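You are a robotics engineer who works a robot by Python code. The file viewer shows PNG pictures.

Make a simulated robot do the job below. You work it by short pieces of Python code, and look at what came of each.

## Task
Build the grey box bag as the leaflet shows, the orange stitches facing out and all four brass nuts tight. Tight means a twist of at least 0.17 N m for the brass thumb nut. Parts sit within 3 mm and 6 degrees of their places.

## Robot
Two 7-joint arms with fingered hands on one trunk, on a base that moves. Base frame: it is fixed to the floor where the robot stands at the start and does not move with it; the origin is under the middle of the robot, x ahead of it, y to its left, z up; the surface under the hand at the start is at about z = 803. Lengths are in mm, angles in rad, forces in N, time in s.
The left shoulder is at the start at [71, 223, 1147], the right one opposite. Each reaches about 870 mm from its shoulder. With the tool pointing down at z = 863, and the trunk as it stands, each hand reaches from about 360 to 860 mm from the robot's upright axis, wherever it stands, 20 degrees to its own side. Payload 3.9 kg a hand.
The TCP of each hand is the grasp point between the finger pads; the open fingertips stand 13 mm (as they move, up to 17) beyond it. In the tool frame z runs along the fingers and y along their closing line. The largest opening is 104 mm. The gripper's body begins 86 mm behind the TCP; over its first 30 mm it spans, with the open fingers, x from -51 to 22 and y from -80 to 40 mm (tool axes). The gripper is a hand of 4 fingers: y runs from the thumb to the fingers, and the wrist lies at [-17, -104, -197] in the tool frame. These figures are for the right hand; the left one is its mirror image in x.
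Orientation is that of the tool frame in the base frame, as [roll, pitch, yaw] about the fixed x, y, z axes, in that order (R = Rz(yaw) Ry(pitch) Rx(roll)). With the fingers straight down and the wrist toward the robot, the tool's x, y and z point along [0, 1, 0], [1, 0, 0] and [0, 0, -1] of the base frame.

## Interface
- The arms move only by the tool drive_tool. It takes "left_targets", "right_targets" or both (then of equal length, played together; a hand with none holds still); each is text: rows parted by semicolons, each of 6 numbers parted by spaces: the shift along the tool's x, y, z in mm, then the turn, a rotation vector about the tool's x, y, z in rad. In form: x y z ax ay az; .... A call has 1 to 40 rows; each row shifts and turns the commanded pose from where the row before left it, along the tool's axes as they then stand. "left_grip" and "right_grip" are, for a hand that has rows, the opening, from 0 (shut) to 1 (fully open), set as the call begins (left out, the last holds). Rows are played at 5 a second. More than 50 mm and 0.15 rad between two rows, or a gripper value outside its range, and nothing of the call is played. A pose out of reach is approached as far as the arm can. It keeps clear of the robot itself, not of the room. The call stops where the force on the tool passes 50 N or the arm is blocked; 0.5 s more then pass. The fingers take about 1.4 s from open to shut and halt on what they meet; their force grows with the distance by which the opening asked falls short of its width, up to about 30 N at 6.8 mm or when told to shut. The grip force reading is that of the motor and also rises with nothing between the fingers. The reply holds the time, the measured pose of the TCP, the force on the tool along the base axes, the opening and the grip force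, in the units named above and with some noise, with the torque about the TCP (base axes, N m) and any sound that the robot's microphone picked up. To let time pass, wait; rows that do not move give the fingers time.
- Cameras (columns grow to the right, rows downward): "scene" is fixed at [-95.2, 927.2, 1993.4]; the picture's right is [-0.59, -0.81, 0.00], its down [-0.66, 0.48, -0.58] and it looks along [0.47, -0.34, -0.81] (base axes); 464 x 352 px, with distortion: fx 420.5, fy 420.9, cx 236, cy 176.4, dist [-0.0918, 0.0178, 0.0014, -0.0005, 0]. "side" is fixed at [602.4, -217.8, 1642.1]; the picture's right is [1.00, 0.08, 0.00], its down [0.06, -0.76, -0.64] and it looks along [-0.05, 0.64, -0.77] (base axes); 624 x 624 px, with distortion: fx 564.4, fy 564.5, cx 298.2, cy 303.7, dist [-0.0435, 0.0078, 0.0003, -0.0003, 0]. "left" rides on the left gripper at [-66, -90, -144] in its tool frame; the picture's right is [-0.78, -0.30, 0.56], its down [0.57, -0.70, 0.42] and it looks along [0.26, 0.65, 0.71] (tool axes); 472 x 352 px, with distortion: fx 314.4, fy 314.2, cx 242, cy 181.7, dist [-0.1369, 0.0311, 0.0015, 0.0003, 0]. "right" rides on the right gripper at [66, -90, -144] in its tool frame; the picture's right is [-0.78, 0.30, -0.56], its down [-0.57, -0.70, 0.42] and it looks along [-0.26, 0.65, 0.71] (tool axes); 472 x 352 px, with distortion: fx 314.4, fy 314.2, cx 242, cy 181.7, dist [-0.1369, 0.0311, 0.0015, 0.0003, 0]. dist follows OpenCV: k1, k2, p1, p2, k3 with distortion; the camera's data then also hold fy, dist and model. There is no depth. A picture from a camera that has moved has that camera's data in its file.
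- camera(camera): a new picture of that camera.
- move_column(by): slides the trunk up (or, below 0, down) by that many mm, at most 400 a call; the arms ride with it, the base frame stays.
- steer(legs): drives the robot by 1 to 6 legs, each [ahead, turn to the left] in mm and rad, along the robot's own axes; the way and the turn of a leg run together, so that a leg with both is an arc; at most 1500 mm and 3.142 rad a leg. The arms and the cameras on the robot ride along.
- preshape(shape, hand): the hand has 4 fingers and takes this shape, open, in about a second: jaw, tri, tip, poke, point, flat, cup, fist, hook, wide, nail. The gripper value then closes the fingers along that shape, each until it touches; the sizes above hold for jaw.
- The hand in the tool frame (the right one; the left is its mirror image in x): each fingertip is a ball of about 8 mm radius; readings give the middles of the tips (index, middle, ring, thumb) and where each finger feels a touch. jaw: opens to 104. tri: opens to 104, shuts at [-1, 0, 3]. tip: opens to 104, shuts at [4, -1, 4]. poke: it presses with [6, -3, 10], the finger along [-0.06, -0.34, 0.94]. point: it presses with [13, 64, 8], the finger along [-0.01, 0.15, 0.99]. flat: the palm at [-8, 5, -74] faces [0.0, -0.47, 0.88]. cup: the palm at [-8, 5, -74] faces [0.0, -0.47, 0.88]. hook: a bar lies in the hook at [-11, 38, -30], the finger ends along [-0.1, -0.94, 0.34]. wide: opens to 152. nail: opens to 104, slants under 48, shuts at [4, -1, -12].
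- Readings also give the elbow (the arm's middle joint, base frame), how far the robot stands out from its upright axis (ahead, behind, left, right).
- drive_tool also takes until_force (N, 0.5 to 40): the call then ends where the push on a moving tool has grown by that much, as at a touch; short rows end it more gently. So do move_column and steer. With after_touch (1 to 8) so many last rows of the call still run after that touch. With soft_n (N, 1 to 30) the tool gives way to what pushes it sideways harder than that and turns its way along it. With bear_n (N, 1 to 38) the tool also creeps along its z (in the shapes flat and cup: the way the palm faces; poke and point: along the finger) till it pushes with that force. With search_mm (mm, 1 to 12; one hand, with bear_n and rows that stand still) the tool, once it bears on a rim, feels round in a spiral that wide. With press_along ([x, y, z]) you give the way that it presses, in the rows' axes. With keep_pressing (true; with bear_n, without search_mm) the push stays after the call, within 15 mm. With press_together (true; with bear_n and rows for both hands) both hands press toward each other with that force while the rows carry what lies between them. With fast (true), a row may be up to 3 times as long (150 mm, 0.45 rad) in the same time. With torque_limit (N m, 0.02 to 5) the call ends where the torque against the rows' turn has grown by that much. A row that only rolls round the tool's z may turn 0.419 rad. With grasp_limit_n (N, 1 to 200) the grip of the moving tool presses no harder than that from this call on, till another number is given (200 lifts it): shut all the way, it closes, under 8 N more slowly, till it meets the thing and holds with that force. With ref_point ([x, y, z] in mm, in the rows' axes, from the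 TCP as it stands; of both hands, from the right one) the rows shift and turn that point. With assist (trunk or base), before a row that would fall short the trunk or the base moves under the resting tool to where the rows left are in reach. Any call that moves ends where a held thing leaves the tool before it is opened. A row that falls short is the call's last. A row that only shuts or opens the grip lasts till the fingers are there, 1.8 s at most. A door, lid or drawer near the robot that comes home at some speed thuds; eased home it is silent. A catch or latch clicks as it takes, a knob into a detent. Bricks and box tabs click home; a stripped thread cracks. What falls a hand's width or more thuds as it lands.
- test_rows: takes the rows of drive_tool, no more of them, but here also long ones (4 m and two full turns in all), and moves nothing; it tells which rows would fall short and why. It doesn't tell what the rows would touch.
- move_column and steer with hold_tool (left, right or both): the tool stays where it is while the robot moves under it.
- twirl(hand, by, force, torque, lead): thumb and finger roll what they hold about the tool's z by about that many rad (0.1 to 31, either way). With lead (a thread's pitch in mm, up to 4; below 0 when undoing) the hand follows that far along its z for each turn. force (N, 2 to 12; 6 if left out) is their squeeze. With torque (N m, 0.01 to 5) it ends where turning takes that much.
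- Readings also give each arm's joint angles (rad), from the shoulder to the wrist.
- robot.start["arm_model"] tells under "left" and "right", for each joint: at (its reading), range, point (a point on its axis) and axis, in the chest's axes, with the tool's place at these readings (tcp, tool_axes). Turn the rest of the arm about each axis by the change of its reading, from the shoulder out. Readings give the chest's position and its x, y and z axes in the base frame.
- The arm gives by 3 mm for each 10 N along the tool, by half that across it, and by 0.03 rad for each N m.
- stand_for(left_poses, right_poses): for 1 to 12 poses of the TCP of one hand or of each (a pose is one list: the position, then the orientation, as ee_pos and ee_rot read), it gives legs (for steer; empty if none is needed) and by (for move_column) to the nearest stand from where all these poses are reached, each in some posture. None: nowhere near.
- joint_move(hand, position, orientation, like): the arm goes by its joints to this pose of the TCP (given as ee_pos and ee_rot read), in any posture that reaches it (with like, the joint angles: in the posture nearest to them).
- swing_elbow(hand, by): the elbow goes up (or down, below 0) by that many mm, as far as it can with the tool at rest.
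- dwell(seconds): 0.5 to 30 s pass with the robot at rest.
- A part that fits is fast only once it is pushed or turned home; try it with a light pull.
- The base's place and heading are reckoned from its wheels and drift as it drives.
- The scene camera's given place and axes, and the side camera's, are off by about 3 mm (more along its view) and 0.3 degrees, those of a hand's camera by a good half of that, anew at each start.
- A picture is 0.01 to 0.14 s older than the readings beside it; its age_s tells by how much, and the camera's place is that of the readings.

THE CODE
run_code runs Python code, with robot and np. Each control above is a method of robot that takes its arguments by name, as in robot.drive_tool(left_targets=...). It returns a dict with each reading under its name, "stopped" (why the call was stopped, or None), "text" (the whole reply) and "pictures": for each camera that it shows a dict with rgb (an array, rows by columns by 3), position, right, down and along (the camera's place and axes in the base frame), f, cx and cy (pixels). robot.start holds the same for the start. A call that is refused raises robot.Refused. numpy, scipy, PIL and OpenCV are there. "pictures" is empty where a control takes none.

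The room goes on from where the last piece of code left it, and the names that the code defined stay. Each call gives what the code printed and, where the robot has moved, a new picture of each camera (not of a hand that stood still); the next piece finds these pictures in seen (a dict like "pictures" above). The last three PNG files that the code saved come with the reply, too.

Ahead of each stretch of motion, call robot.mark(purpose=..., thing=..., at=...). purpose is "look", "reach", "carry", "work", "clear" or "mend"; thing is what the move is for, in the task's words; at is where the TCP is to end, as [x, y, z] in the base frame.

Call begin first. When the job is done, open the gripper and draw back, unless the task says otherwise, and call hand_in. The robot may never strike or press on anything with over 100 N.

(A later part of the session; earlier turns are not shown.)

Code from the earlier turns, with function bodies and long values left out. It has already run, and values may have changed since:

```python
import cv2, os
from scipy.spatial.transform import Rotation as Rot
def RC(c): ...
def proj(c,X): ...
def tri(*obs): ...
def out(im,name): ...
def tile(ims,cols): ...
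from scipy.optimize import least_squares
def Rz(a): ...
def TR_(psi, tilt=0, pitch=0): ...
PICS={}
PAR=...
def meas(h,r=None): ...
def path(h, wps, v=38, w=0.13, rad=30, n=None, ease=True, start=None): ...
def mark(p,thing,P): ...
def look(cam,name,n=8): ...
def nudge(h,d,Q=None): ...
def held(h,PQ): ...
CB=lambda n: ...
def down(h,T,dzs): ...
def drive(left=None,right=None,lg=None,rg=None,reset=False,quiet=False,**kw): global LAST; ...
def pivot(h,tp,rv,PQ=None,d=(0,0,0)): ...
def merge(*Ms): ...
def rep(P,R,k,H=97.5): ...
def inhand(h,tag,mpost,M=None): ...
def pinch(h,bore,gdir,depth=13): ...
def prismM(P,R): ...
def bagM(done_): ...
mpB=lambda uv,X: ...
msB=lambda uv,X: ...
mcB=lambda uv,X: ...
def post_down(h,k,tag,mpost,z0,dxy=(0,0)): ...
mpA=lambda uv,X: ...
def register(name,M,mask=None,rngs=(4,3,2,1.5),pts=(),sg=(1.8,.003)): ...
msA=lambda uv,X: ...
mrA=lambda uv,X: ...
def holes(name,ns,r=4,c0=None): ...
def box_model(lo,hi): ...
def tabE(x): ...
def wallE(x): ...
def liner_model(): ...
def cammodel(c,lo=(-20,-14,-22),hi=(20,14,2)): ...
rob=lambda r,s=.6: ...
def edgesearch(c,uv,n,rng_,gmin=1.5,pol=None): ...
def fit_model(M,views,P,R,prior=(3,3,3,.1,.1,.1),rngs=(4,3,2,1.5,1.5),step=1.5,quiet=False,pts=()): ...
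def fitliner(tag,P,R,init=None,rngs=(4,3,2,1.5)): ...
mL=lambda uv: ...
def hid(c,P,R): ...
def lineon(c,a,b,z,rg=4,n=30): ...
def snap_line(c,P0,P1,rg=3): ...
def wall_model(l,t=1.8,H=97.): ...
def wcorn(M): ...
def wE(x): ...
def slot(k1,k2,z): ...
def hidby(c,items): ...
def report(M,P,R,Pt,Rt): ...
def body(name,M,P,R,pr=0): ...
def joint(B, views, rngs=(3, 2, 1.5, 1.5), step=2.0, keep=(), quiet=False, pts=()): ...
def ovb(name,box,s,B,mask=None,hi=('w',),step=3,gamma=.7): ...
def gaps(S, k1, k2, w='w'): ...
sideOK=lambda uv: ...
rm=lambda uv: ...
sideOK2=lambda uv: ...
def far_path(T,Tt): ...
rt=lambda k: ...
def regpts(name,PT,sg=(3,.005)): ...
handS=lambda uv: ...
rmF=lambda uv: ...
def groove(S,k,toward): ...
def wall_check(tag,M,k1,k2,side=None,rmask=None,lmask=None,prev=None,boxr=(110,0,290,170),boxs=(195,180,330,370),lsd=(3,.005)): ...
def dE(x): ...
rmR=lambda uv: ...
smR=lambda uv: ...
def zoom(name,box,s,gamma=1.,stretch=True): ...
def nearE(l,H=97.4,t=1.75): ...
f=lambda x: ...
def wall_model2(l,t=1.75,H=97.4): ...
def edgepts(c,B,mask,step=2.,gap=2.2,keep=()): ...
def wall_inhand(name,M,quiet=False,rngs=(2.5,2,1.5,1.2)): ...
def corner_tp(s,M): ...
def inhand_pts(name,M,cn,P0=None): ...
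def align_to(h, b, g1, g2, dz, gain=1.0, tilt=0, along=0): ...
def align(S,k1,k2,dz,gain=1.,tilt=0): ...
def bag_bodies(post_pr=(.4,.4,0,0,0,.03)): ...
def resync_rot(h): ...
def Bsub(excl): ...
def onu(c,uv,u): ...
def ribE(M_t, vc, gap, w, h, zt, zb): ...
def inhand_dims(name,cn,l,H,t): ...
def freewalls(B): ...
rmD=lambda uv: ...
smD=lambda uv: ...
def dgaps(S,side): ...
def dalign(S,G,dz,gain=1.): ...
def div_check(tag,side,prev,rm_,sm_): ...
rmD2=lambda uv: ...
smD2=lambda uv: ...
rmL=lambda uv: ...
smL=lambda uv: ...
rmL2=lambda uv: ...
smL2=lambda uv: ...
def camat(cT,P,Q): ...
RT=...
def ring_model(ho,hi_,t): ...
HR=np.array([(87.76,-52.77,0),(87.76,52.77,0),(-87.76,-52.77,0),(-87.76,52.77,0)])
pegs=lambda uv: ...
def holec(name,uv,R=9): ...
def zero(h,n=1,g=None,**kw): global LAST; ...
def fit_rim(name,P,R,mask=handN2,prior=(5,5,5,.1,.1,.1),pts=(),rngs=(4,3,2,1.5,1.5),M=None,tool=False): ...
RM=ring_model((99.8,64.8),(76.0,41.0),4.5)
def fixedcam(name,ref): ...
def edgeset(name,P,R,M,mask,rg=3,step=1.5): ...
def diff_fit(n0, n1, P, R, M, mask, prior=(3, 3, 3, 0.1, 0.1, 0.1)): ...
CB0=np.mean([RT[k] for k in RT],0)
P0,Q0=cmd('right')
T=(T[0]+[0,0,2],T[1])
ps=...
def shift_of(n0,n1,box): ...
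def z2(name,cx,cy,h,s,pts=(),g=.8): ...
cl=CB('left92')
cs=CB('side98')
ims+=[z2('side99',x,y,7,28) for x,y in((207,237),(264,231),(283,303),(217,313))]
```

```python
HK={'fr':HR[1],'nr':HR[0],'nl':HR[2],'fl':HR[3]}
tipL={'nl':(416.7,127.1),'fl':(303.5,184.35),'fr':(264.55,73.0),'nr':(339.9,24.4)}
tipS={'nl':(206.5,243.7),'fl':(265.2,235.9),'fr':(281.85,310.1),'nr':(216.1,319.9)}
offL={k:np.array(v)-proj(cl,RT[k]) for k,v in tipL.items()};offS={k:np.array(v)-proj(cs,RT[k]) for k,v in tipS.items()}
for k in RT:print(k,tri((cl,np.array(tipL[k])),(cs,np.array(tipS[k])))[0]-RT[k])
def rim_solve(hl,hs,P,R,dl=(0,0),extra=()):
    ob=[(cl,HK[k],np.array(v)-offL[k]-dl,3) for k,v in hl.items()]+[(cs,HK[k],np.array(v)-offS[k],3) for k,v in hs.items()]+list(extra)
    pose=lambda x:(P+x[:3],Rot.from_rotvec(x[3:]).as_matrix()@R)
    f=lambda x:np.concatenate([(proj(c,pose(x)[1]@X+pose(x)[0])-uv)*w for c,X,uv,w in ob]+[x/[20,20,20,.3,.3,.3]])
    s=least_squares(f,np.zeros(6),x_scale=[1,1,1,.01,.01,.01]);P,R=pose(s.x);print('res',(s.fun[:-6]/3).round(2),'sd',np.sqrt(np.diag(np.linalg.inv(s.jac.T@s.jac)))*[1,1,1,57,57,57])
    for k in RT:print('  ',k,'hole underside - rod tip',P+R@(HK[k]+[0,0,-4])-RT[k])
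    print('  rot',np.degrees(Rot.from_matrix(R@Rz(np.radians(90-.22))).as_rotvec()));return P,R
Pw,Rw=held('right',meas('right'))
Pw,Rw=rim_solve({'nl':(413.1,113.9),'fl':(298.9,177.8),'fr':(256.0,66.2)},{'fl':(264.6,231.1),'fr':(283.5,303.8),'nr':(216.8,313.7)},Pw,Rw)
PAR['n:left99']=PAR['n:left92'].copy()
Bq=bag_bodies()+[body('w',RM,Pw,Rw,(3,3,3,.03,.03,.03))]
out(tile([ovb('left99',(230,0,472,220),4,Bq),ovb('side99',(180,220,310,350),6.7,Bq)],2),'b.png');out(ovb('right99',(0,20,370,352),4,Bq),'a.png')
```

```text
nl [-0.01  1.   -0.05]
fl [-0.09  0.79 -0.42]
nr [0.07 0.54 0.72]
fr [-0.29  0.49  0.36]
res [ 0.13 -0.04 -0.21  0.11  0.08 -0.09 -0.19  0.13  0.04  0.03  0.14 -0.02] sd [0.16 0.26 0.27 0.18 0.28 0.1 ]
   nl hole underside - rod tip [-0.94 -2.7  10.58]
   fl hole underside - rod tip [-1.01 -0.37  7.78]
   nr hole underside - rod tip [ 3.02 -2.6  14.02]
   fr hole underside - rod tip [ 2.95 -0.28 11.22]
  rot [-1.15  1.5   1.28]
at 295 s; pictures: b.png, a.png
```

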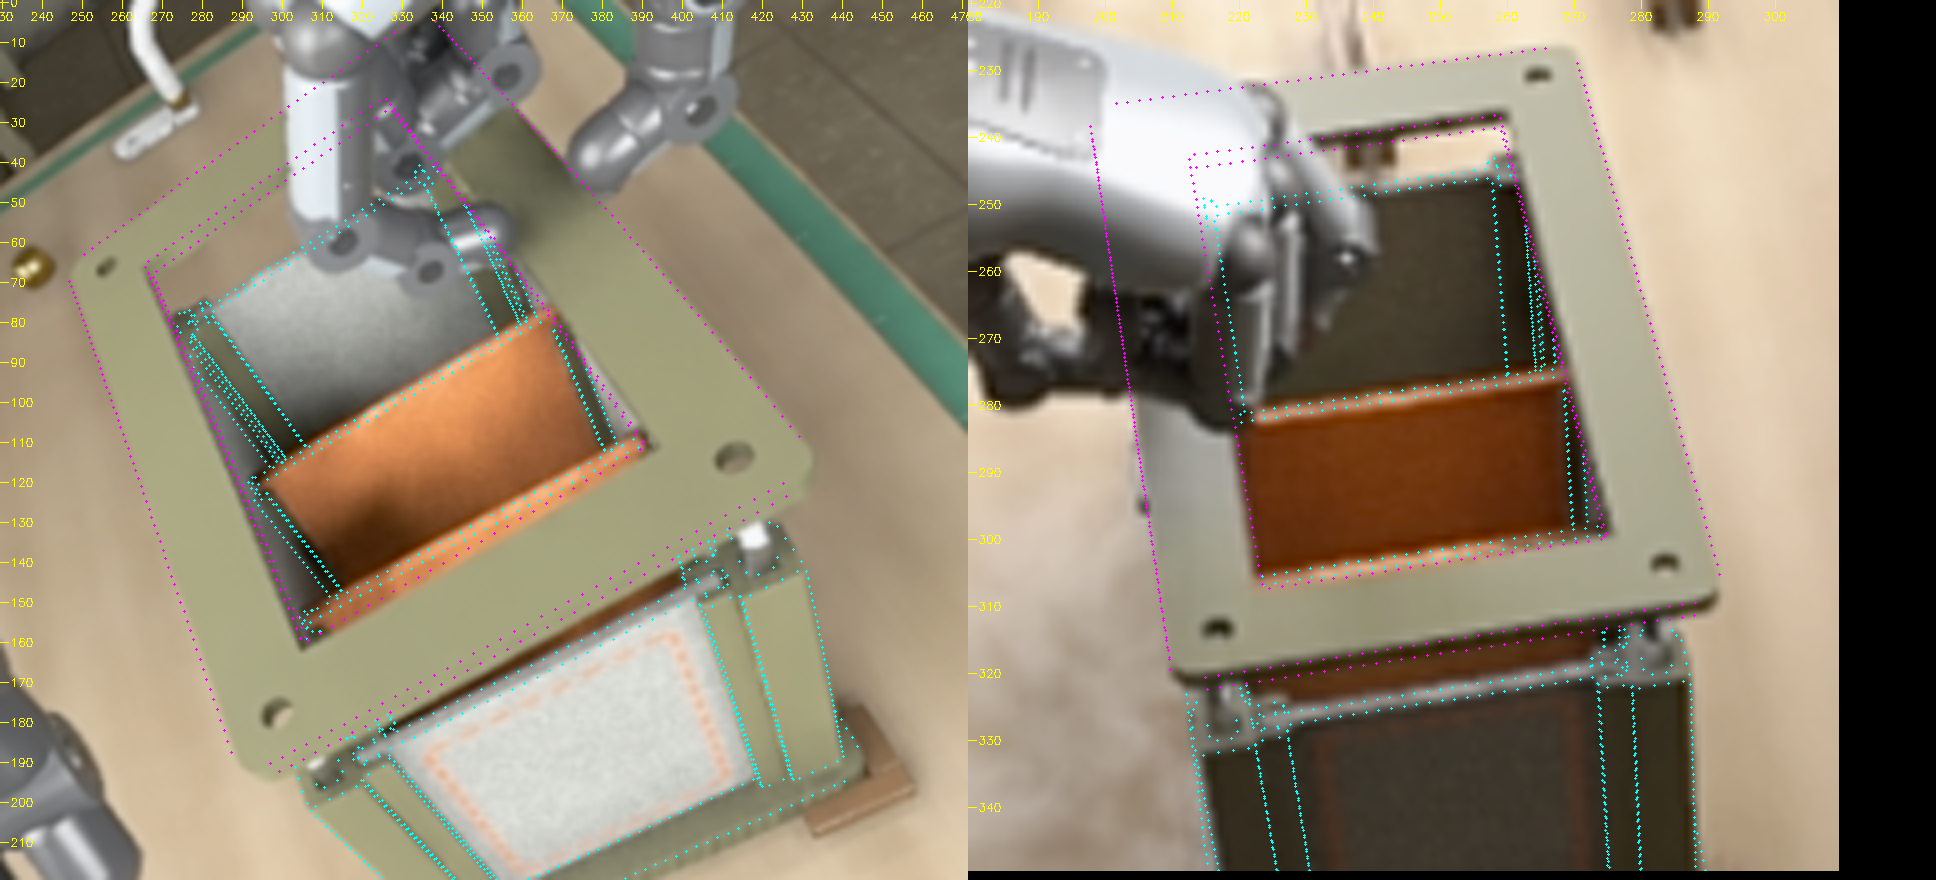

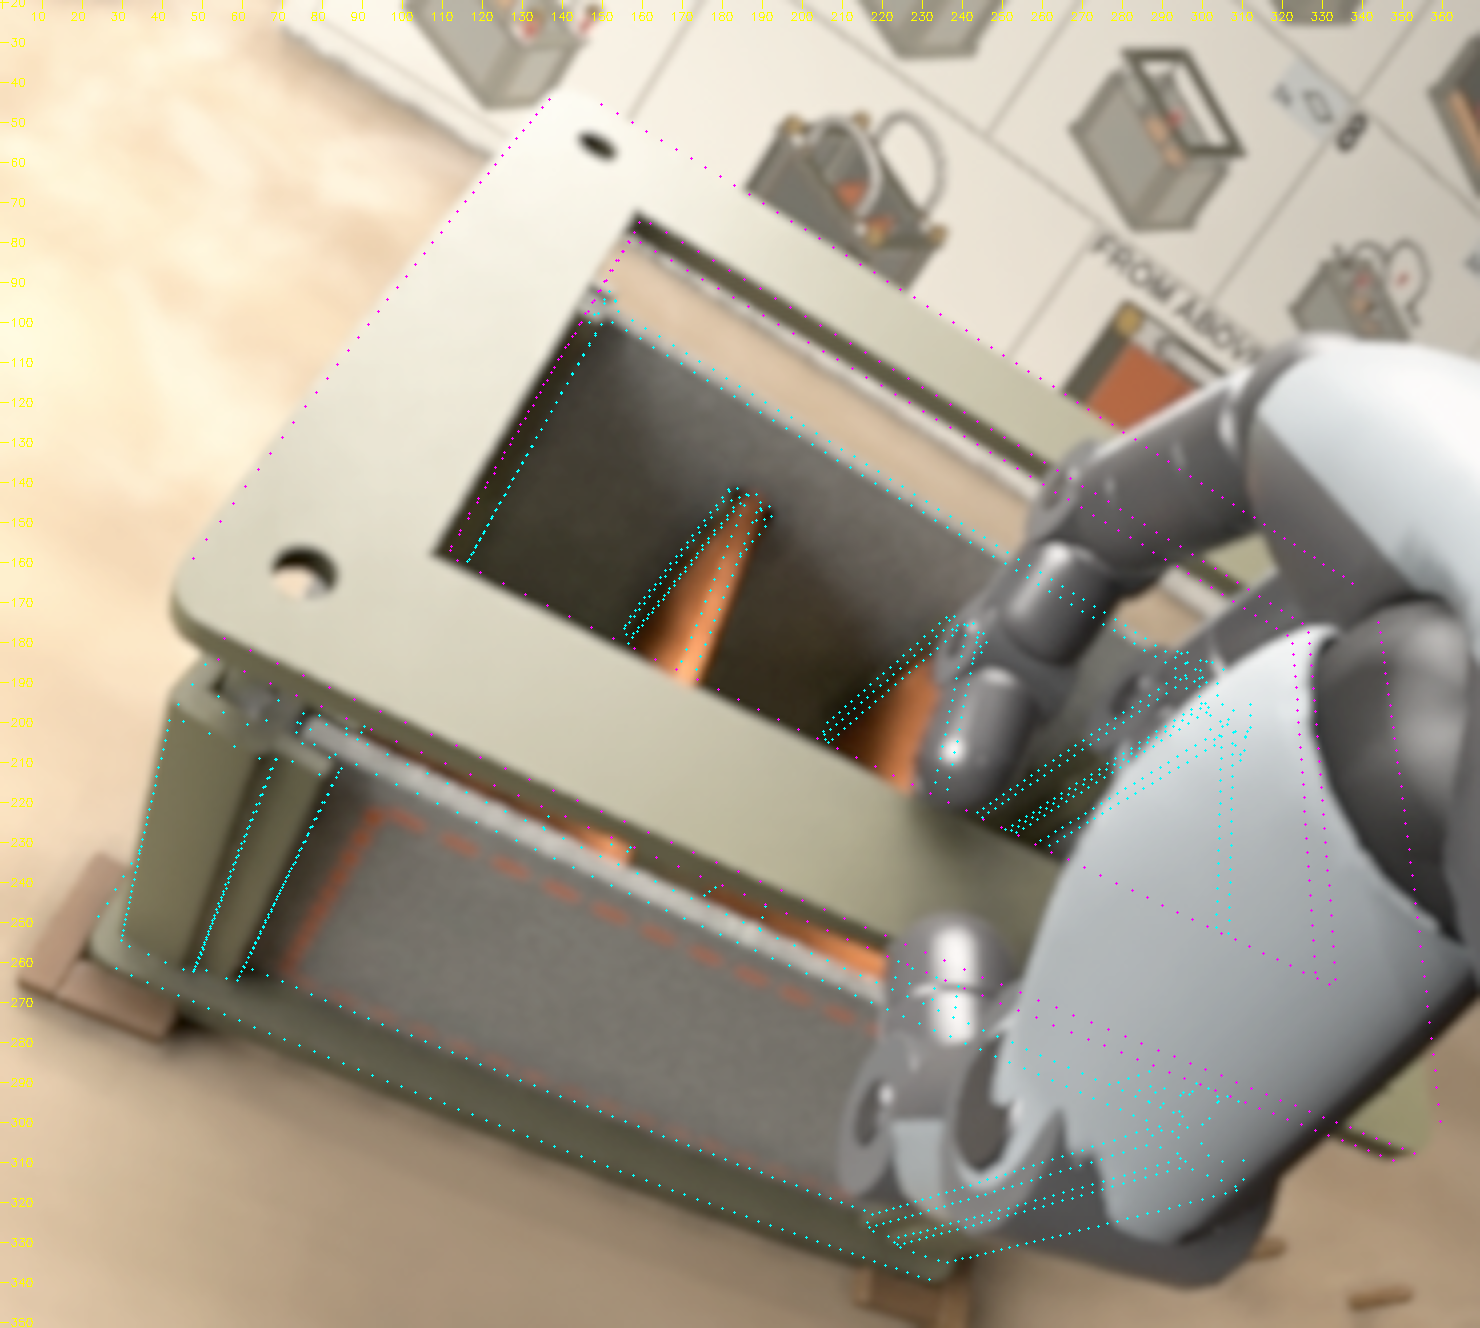

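```python
def rim_align(Pw,Rw,h,sag=.6,gain=1.):
    Rt=Rz(np.radians(-90+.22))@Rot.from_euler('x',-sag,degrees=True).as_matrix()
    rv=np.degrees(Rot.from_matrix(Rt@Rw.T).as_rotvec());Pm,Qm=meas('right');d=CB0+[0,0,4+h]-Pw;print('shift',d,'turn',rv)
    return pivot('right',(Pw-Pm)@Qm,rv*gain,None,d*[gain,gain,1])
T=rim_align(Pw,Rw,3.8)
r=drive(right=path('right',[T],n=3,ease=False),until_force=2)
def rim_look(tag,pl,ps_):
    for cam in('right','side','left'):look(cam,cam+tag,12)
    dl=np.mean([shift_of('left99','left'+tag,b)[0] for b in((320,205,375,255),(415,165,462,212))],0);print('left shift',dl)
    ims=[z2('left'+tag,int(p[0]),int(p[1]),11,18,[p]) for p in pl]+[z2('right'+tag,76,163,14,14)]+[z2('side'+tag,int(p[0]),int(p[1]),7,28,[p]) for p in ps_]+[z2('right'+tag,149,56,11,18)]
    out(tile(ims,4),'a.png');return dl
def pred(h):return [proj(cl,RT[k]+[0,0,4+h])+offL[k] for k in('nl','fl','fr')],[proj(cs,RT[k]+[0,0,4+h])+offS[k] for k in('fl','fr','nr')]
dl=rim_look('100',*pred(3.5));print(pred(3.5))
```

```text
shift [-1.11  1.41 -7.1 ] turn [ 1.14 -0.9  -1.28]
R t 295.6 P [-51.   -3.1 946.4] ang [-9.14  1.78 -4.33] dP [ 2.1  3.  -1.5] dR [-0.15  0.07 -0.16] F [-0.4 -0.2 -1.7] M [-0.01  0.03  0.03] w 14.6 g 8.6 
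   q [-0.026, 0.201, -1.138, 1.716, -0.639, -1.314, 1.396] elb [-364. -292. 1141.] tips [[8.1, 12.9, -11.0], [-11.7, -3.1, -56.6], [-30.2, -3.8, -63.7], [0.7, -18.7, -12.8]]
   >> right_touch: [[2.0, 9.2, -4.5], -, -, [-1.3, -12.7, -5.3]]
   >> right joints allow a turn about the tool's z of: [0.524, -1.92]
left shift [-0.24  0.17]
([array([415.25, 121.81]), array([299.95, 180.75]), array([261.45,  69.02])], [array([265.  , 232.83]), array([281.74, 307.12]), array([215.56, 316.94])])
at 296 s; pictures: scene, right, side, a.png
```

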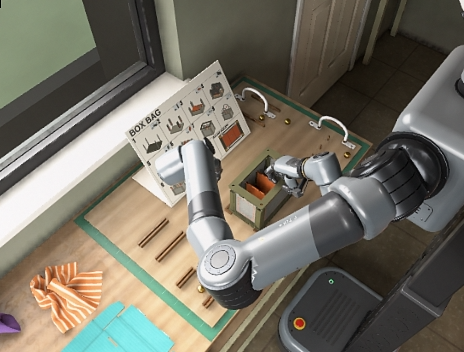

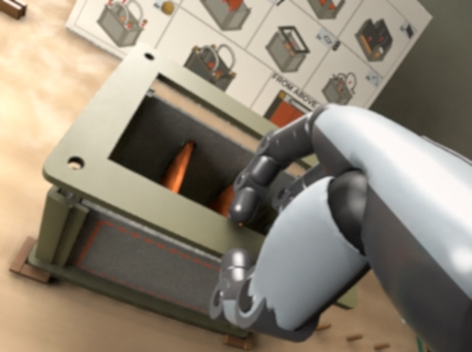

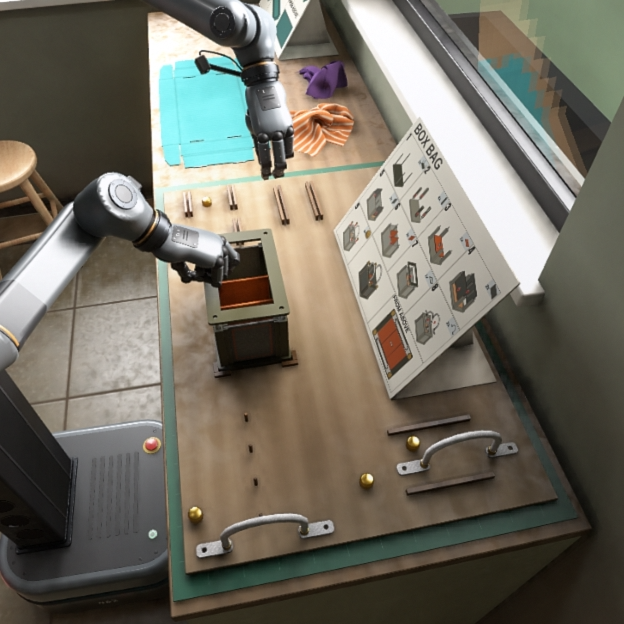

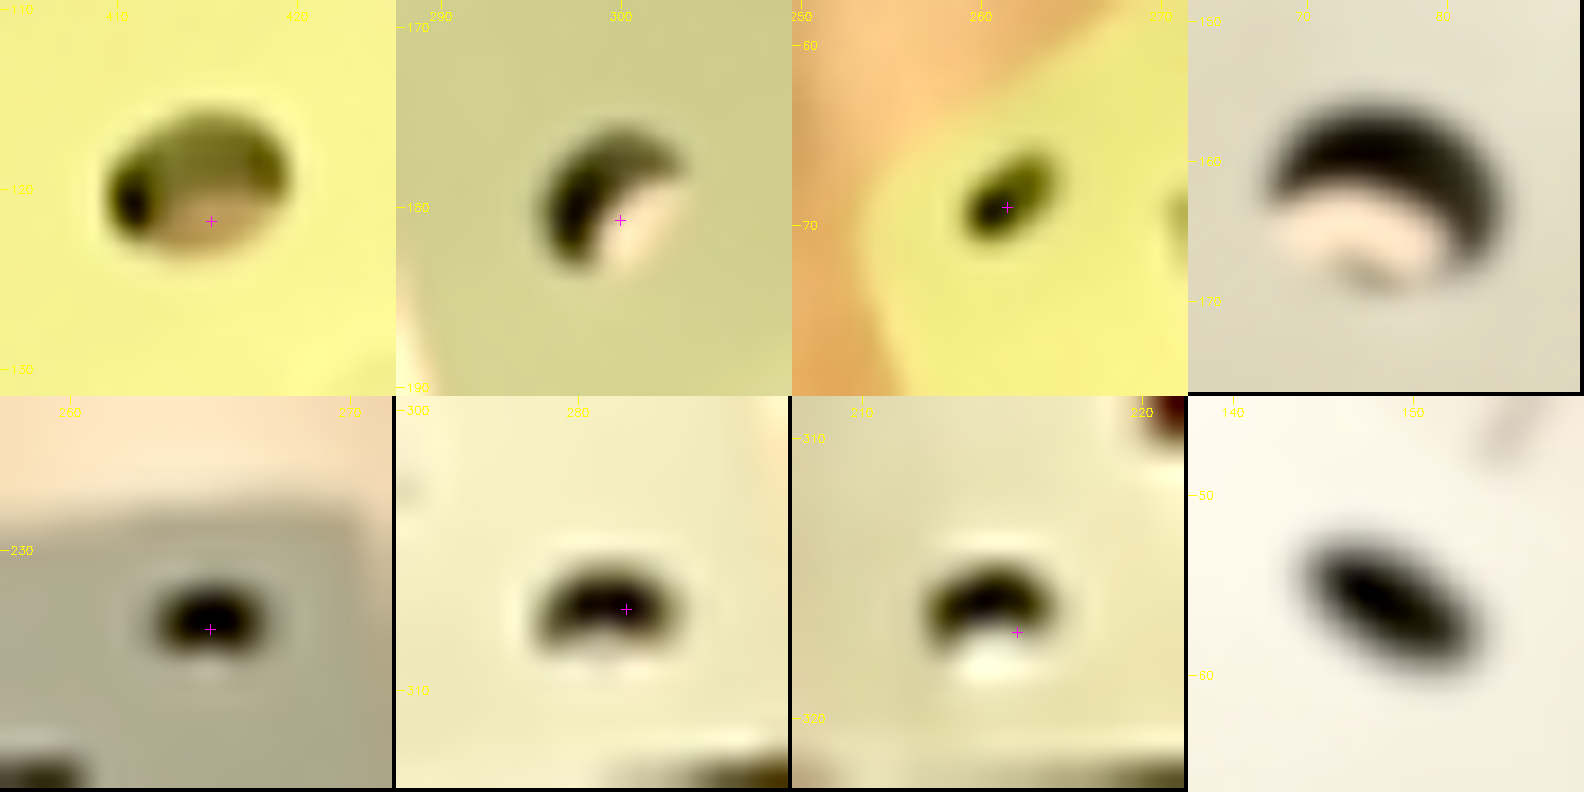

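```python
Pw,Rw=rim_solve({'nl':(414.55,119.75),'fl':(299.7,179.6),'fr':(261.6,68.45)},{'fl':(265.05,232.9),'fr':(281.0,307.4),'nr':(214.55,316.5)},Pw-[0,0,7],Rw,dl)
```

```text
res [ 0.13 -0.03 -0.17  0.14  0.13 -0.2  -0.18  0.02  0.15  0.14  0.21 -0.06] sd [0.16 0.26 0.28 0.18 0.29 0.1 ]
   nl hole underside - rod tip [-0.39 -0.38  5.89]
   fl hole underside - rod tip [-0.41 -0.81  4.08]
   nr hole underside - rod tip [-1.13 -0.38  5.49]
   fr hole underside - rod tip [-1.14 -0.82  3.68]
  rot [ 0.13  0.98 -0.24]
at 296 s; pictures: none, as the robot has not moved
```

```python
T=rim_align(Pw,Rw,2.8,sag=.9,gain=.85)
mark('work','rim frame',T[0]-[0,0,22])
r=drive(right=[T]+down('right',T,[1.5,3.5,6,9]),until_force=1.8)
dl=rim_look('101',*pred(-6))
```

```text
shift [ 0.7   0.61 -1.98] turn [-0.13 -0.08  0.24]
R t 297.0 P [-51.7  -2.1 936.8] ang [-9.14  1.78 -4.33] dP [ 0.8  3.7 -0.1] dR [-0.04  0.14 -0.36] F [ 0.1 -1.1 -1.7] M [-0.01 -0.01 -0.03] w 14.6 g 7.8 
   q [-0.023, 0.195, -1.14, 1.677, -0.644, -1.292, 1.415] elb [-365. -291. 1140.] tips [[8.1, 12.9, -11.0], [-11.7, -3.1, -56.6], [-30.2, -3.8, -63.7], [0.7, -18.7, -12.8]]
   >> right_touch: [[2.9, 9.2, -4.9], -, -, [-0.9, -13.5, -4.7]]
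   >> right joints allow a turn about the tool's z of: [0.524, -1.92]
left shift [-0.14  0.05]
at 297 s; pictures: scene, right, side, a.png
```

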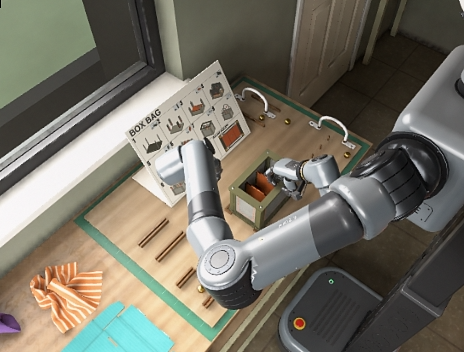

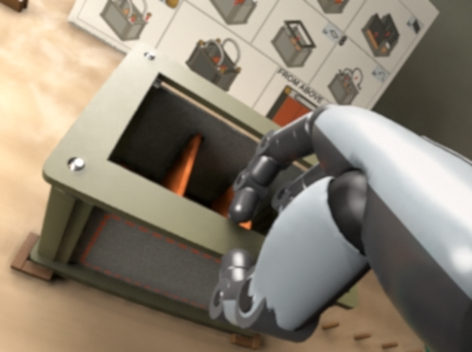

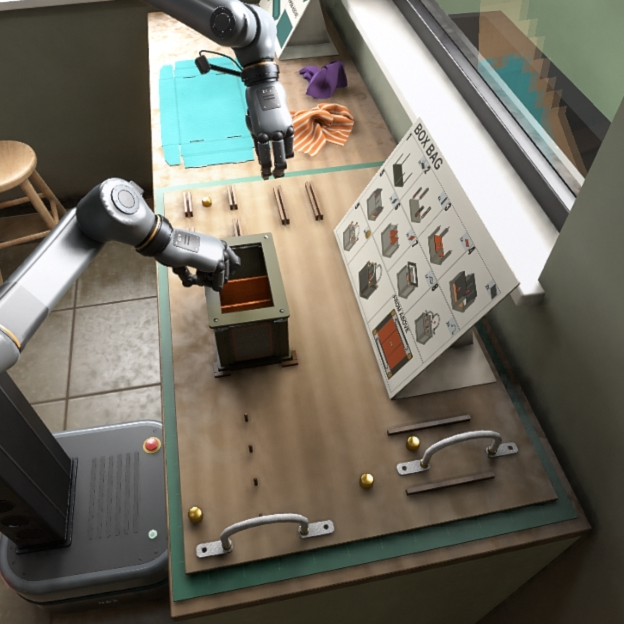

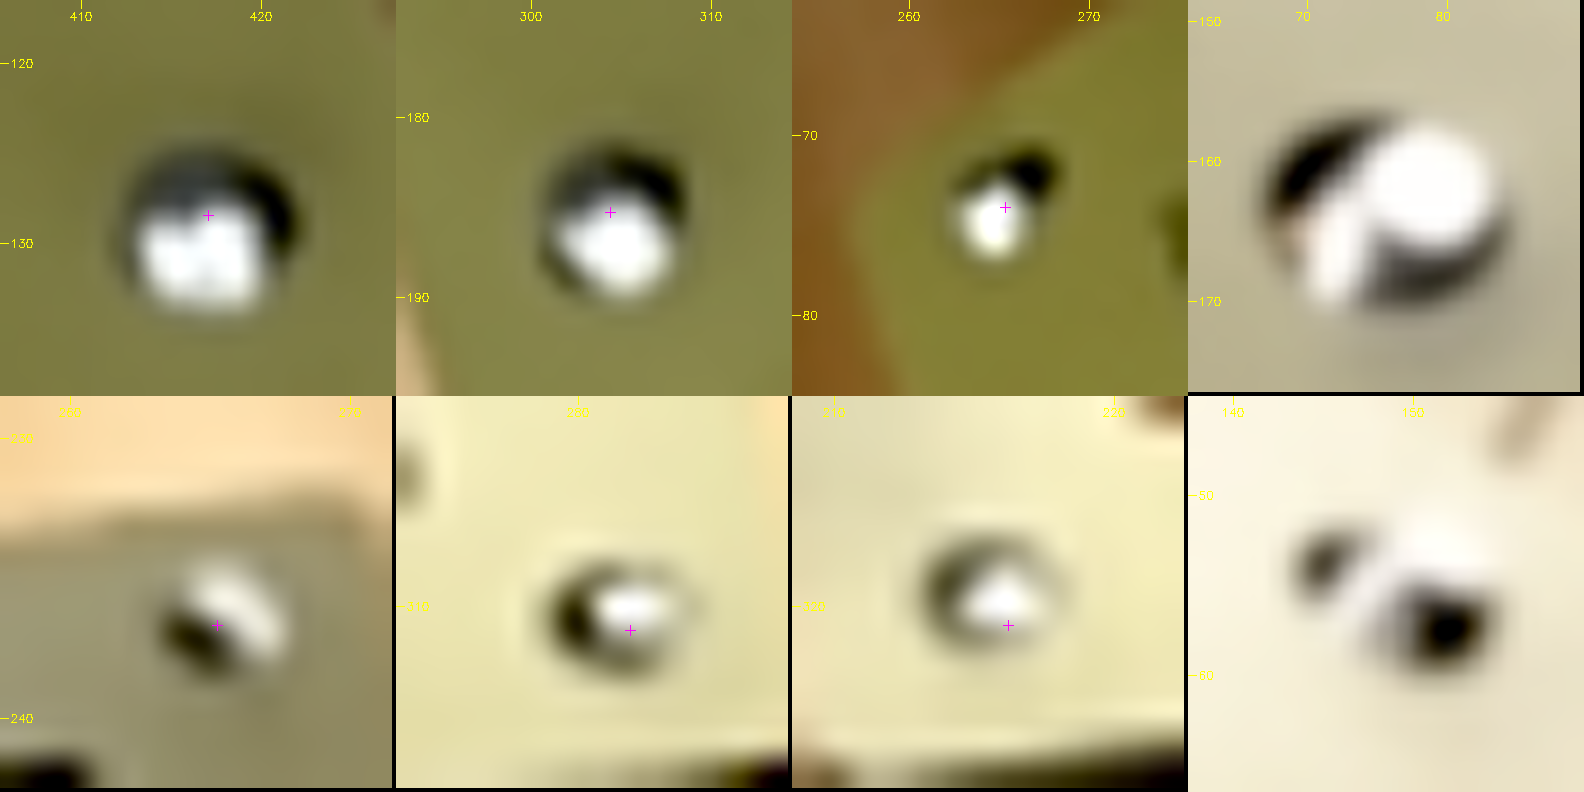

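```python
T=nudge('right',[0.5,0,-3])
r=drive(right=[T]+down('right',T,[3.5,7,9.5,11.5,13,14.5]),until_force=2.5)
for cam in('right','side','left'):look(cam,cam+'102',8)
out(zoom('right102',(0,0,472,352),3,.7),'a.png');out(tile([zoom('left102',(230,0,472,220),4,.7),zoom('side102',(180,220,310,350),6.7,.7)],2),'b.png')
```

```text
R t 298.6 P [-51.9  -1.6 923.6] ang [-9.09  1.9  -4.33] dP [0.2 4.2 0. ] dR [ 0.08  0.13 -0.3 ] F [-0.4 -1.1  0. ] M [0.04 0.02 0.  ] w 15.0 g 8.0 
   q [-0.023, 0.194, -1.14, 1.639, -0.651, -1.262, 1.44] elb [-366. -289. 1141.] tips [[8.6, 12.9, -11.5], [-11.7, -3.1, -56.6], [-30.2, -3.8, -63.7], [0.7, -18.7, -12.8]]
   >> right_touch: [[2.5, 8.9, -5.0], -, -, [-0.4, -13.2, -5.4]]
   >> right joints allow a turn about the tool's z of: [0.524, -1.92]
   >> stopped in row 5 (right hand): the force on the tool changed by as much as was asked; the commanded pose now lies on the row's line, as far along as the tool got
at 299 s; pictures: scene, right, side, a.png, b.png
```

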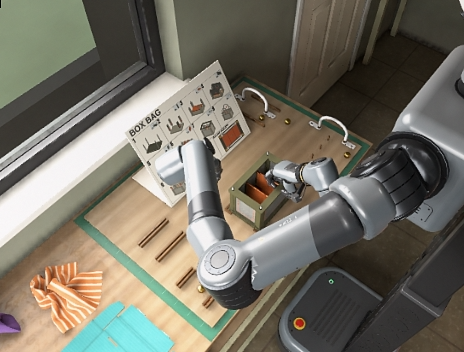

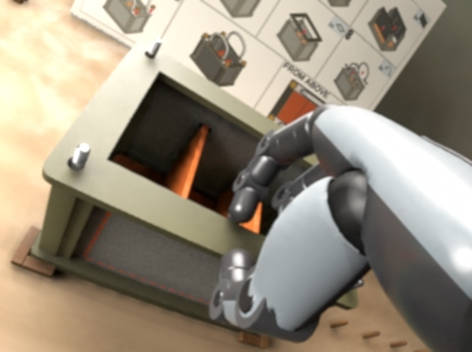

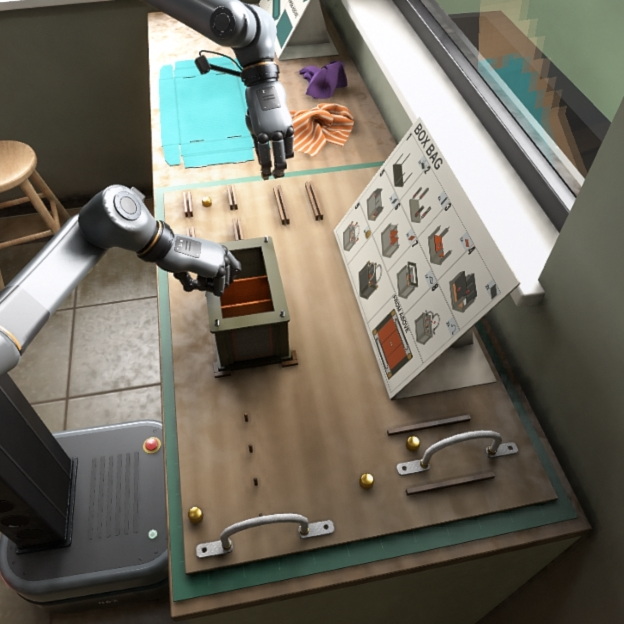

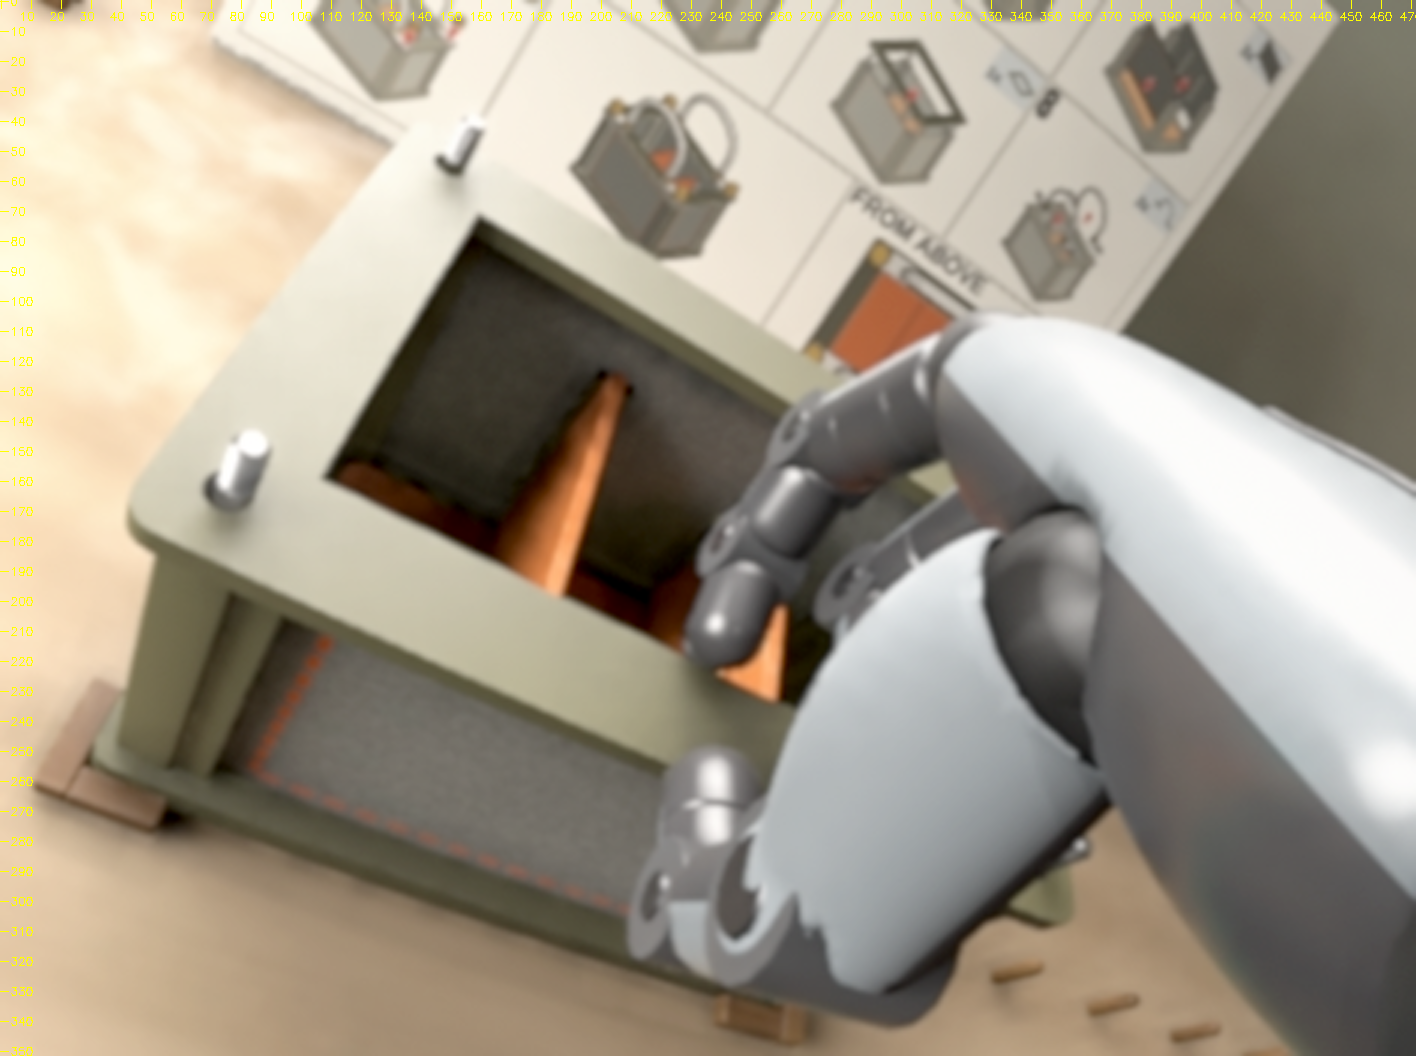

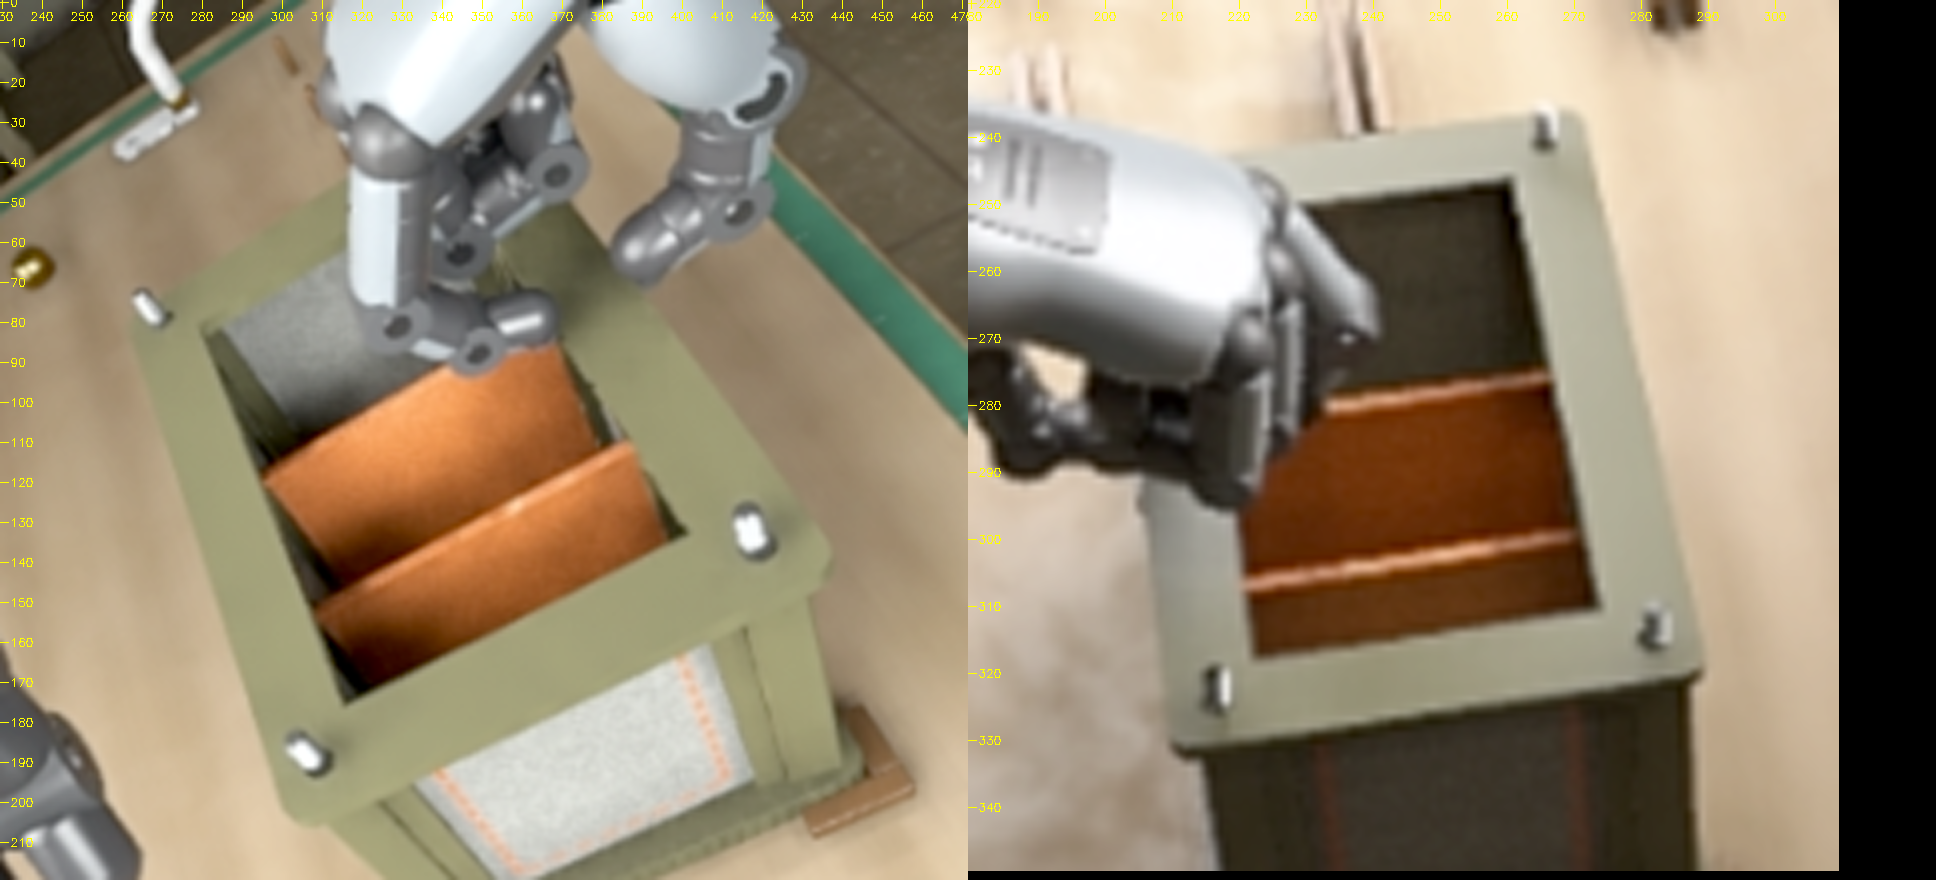

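```python
look('side','side103',16);look('scene','scene103',16)
out(zoom('side103',(180,495,350,570),10,.8),'a.png');out(zoom('side103',(350,405,530,505),10,.8),'b.png')
out(tile([zoom('left84',(180,30,305,125),7,.8),zoom('left91',(150,5,275,100),7,.8)],2),'c.png')
```

```text
at 299 s; pictures: a.png, b.png, c.png
```

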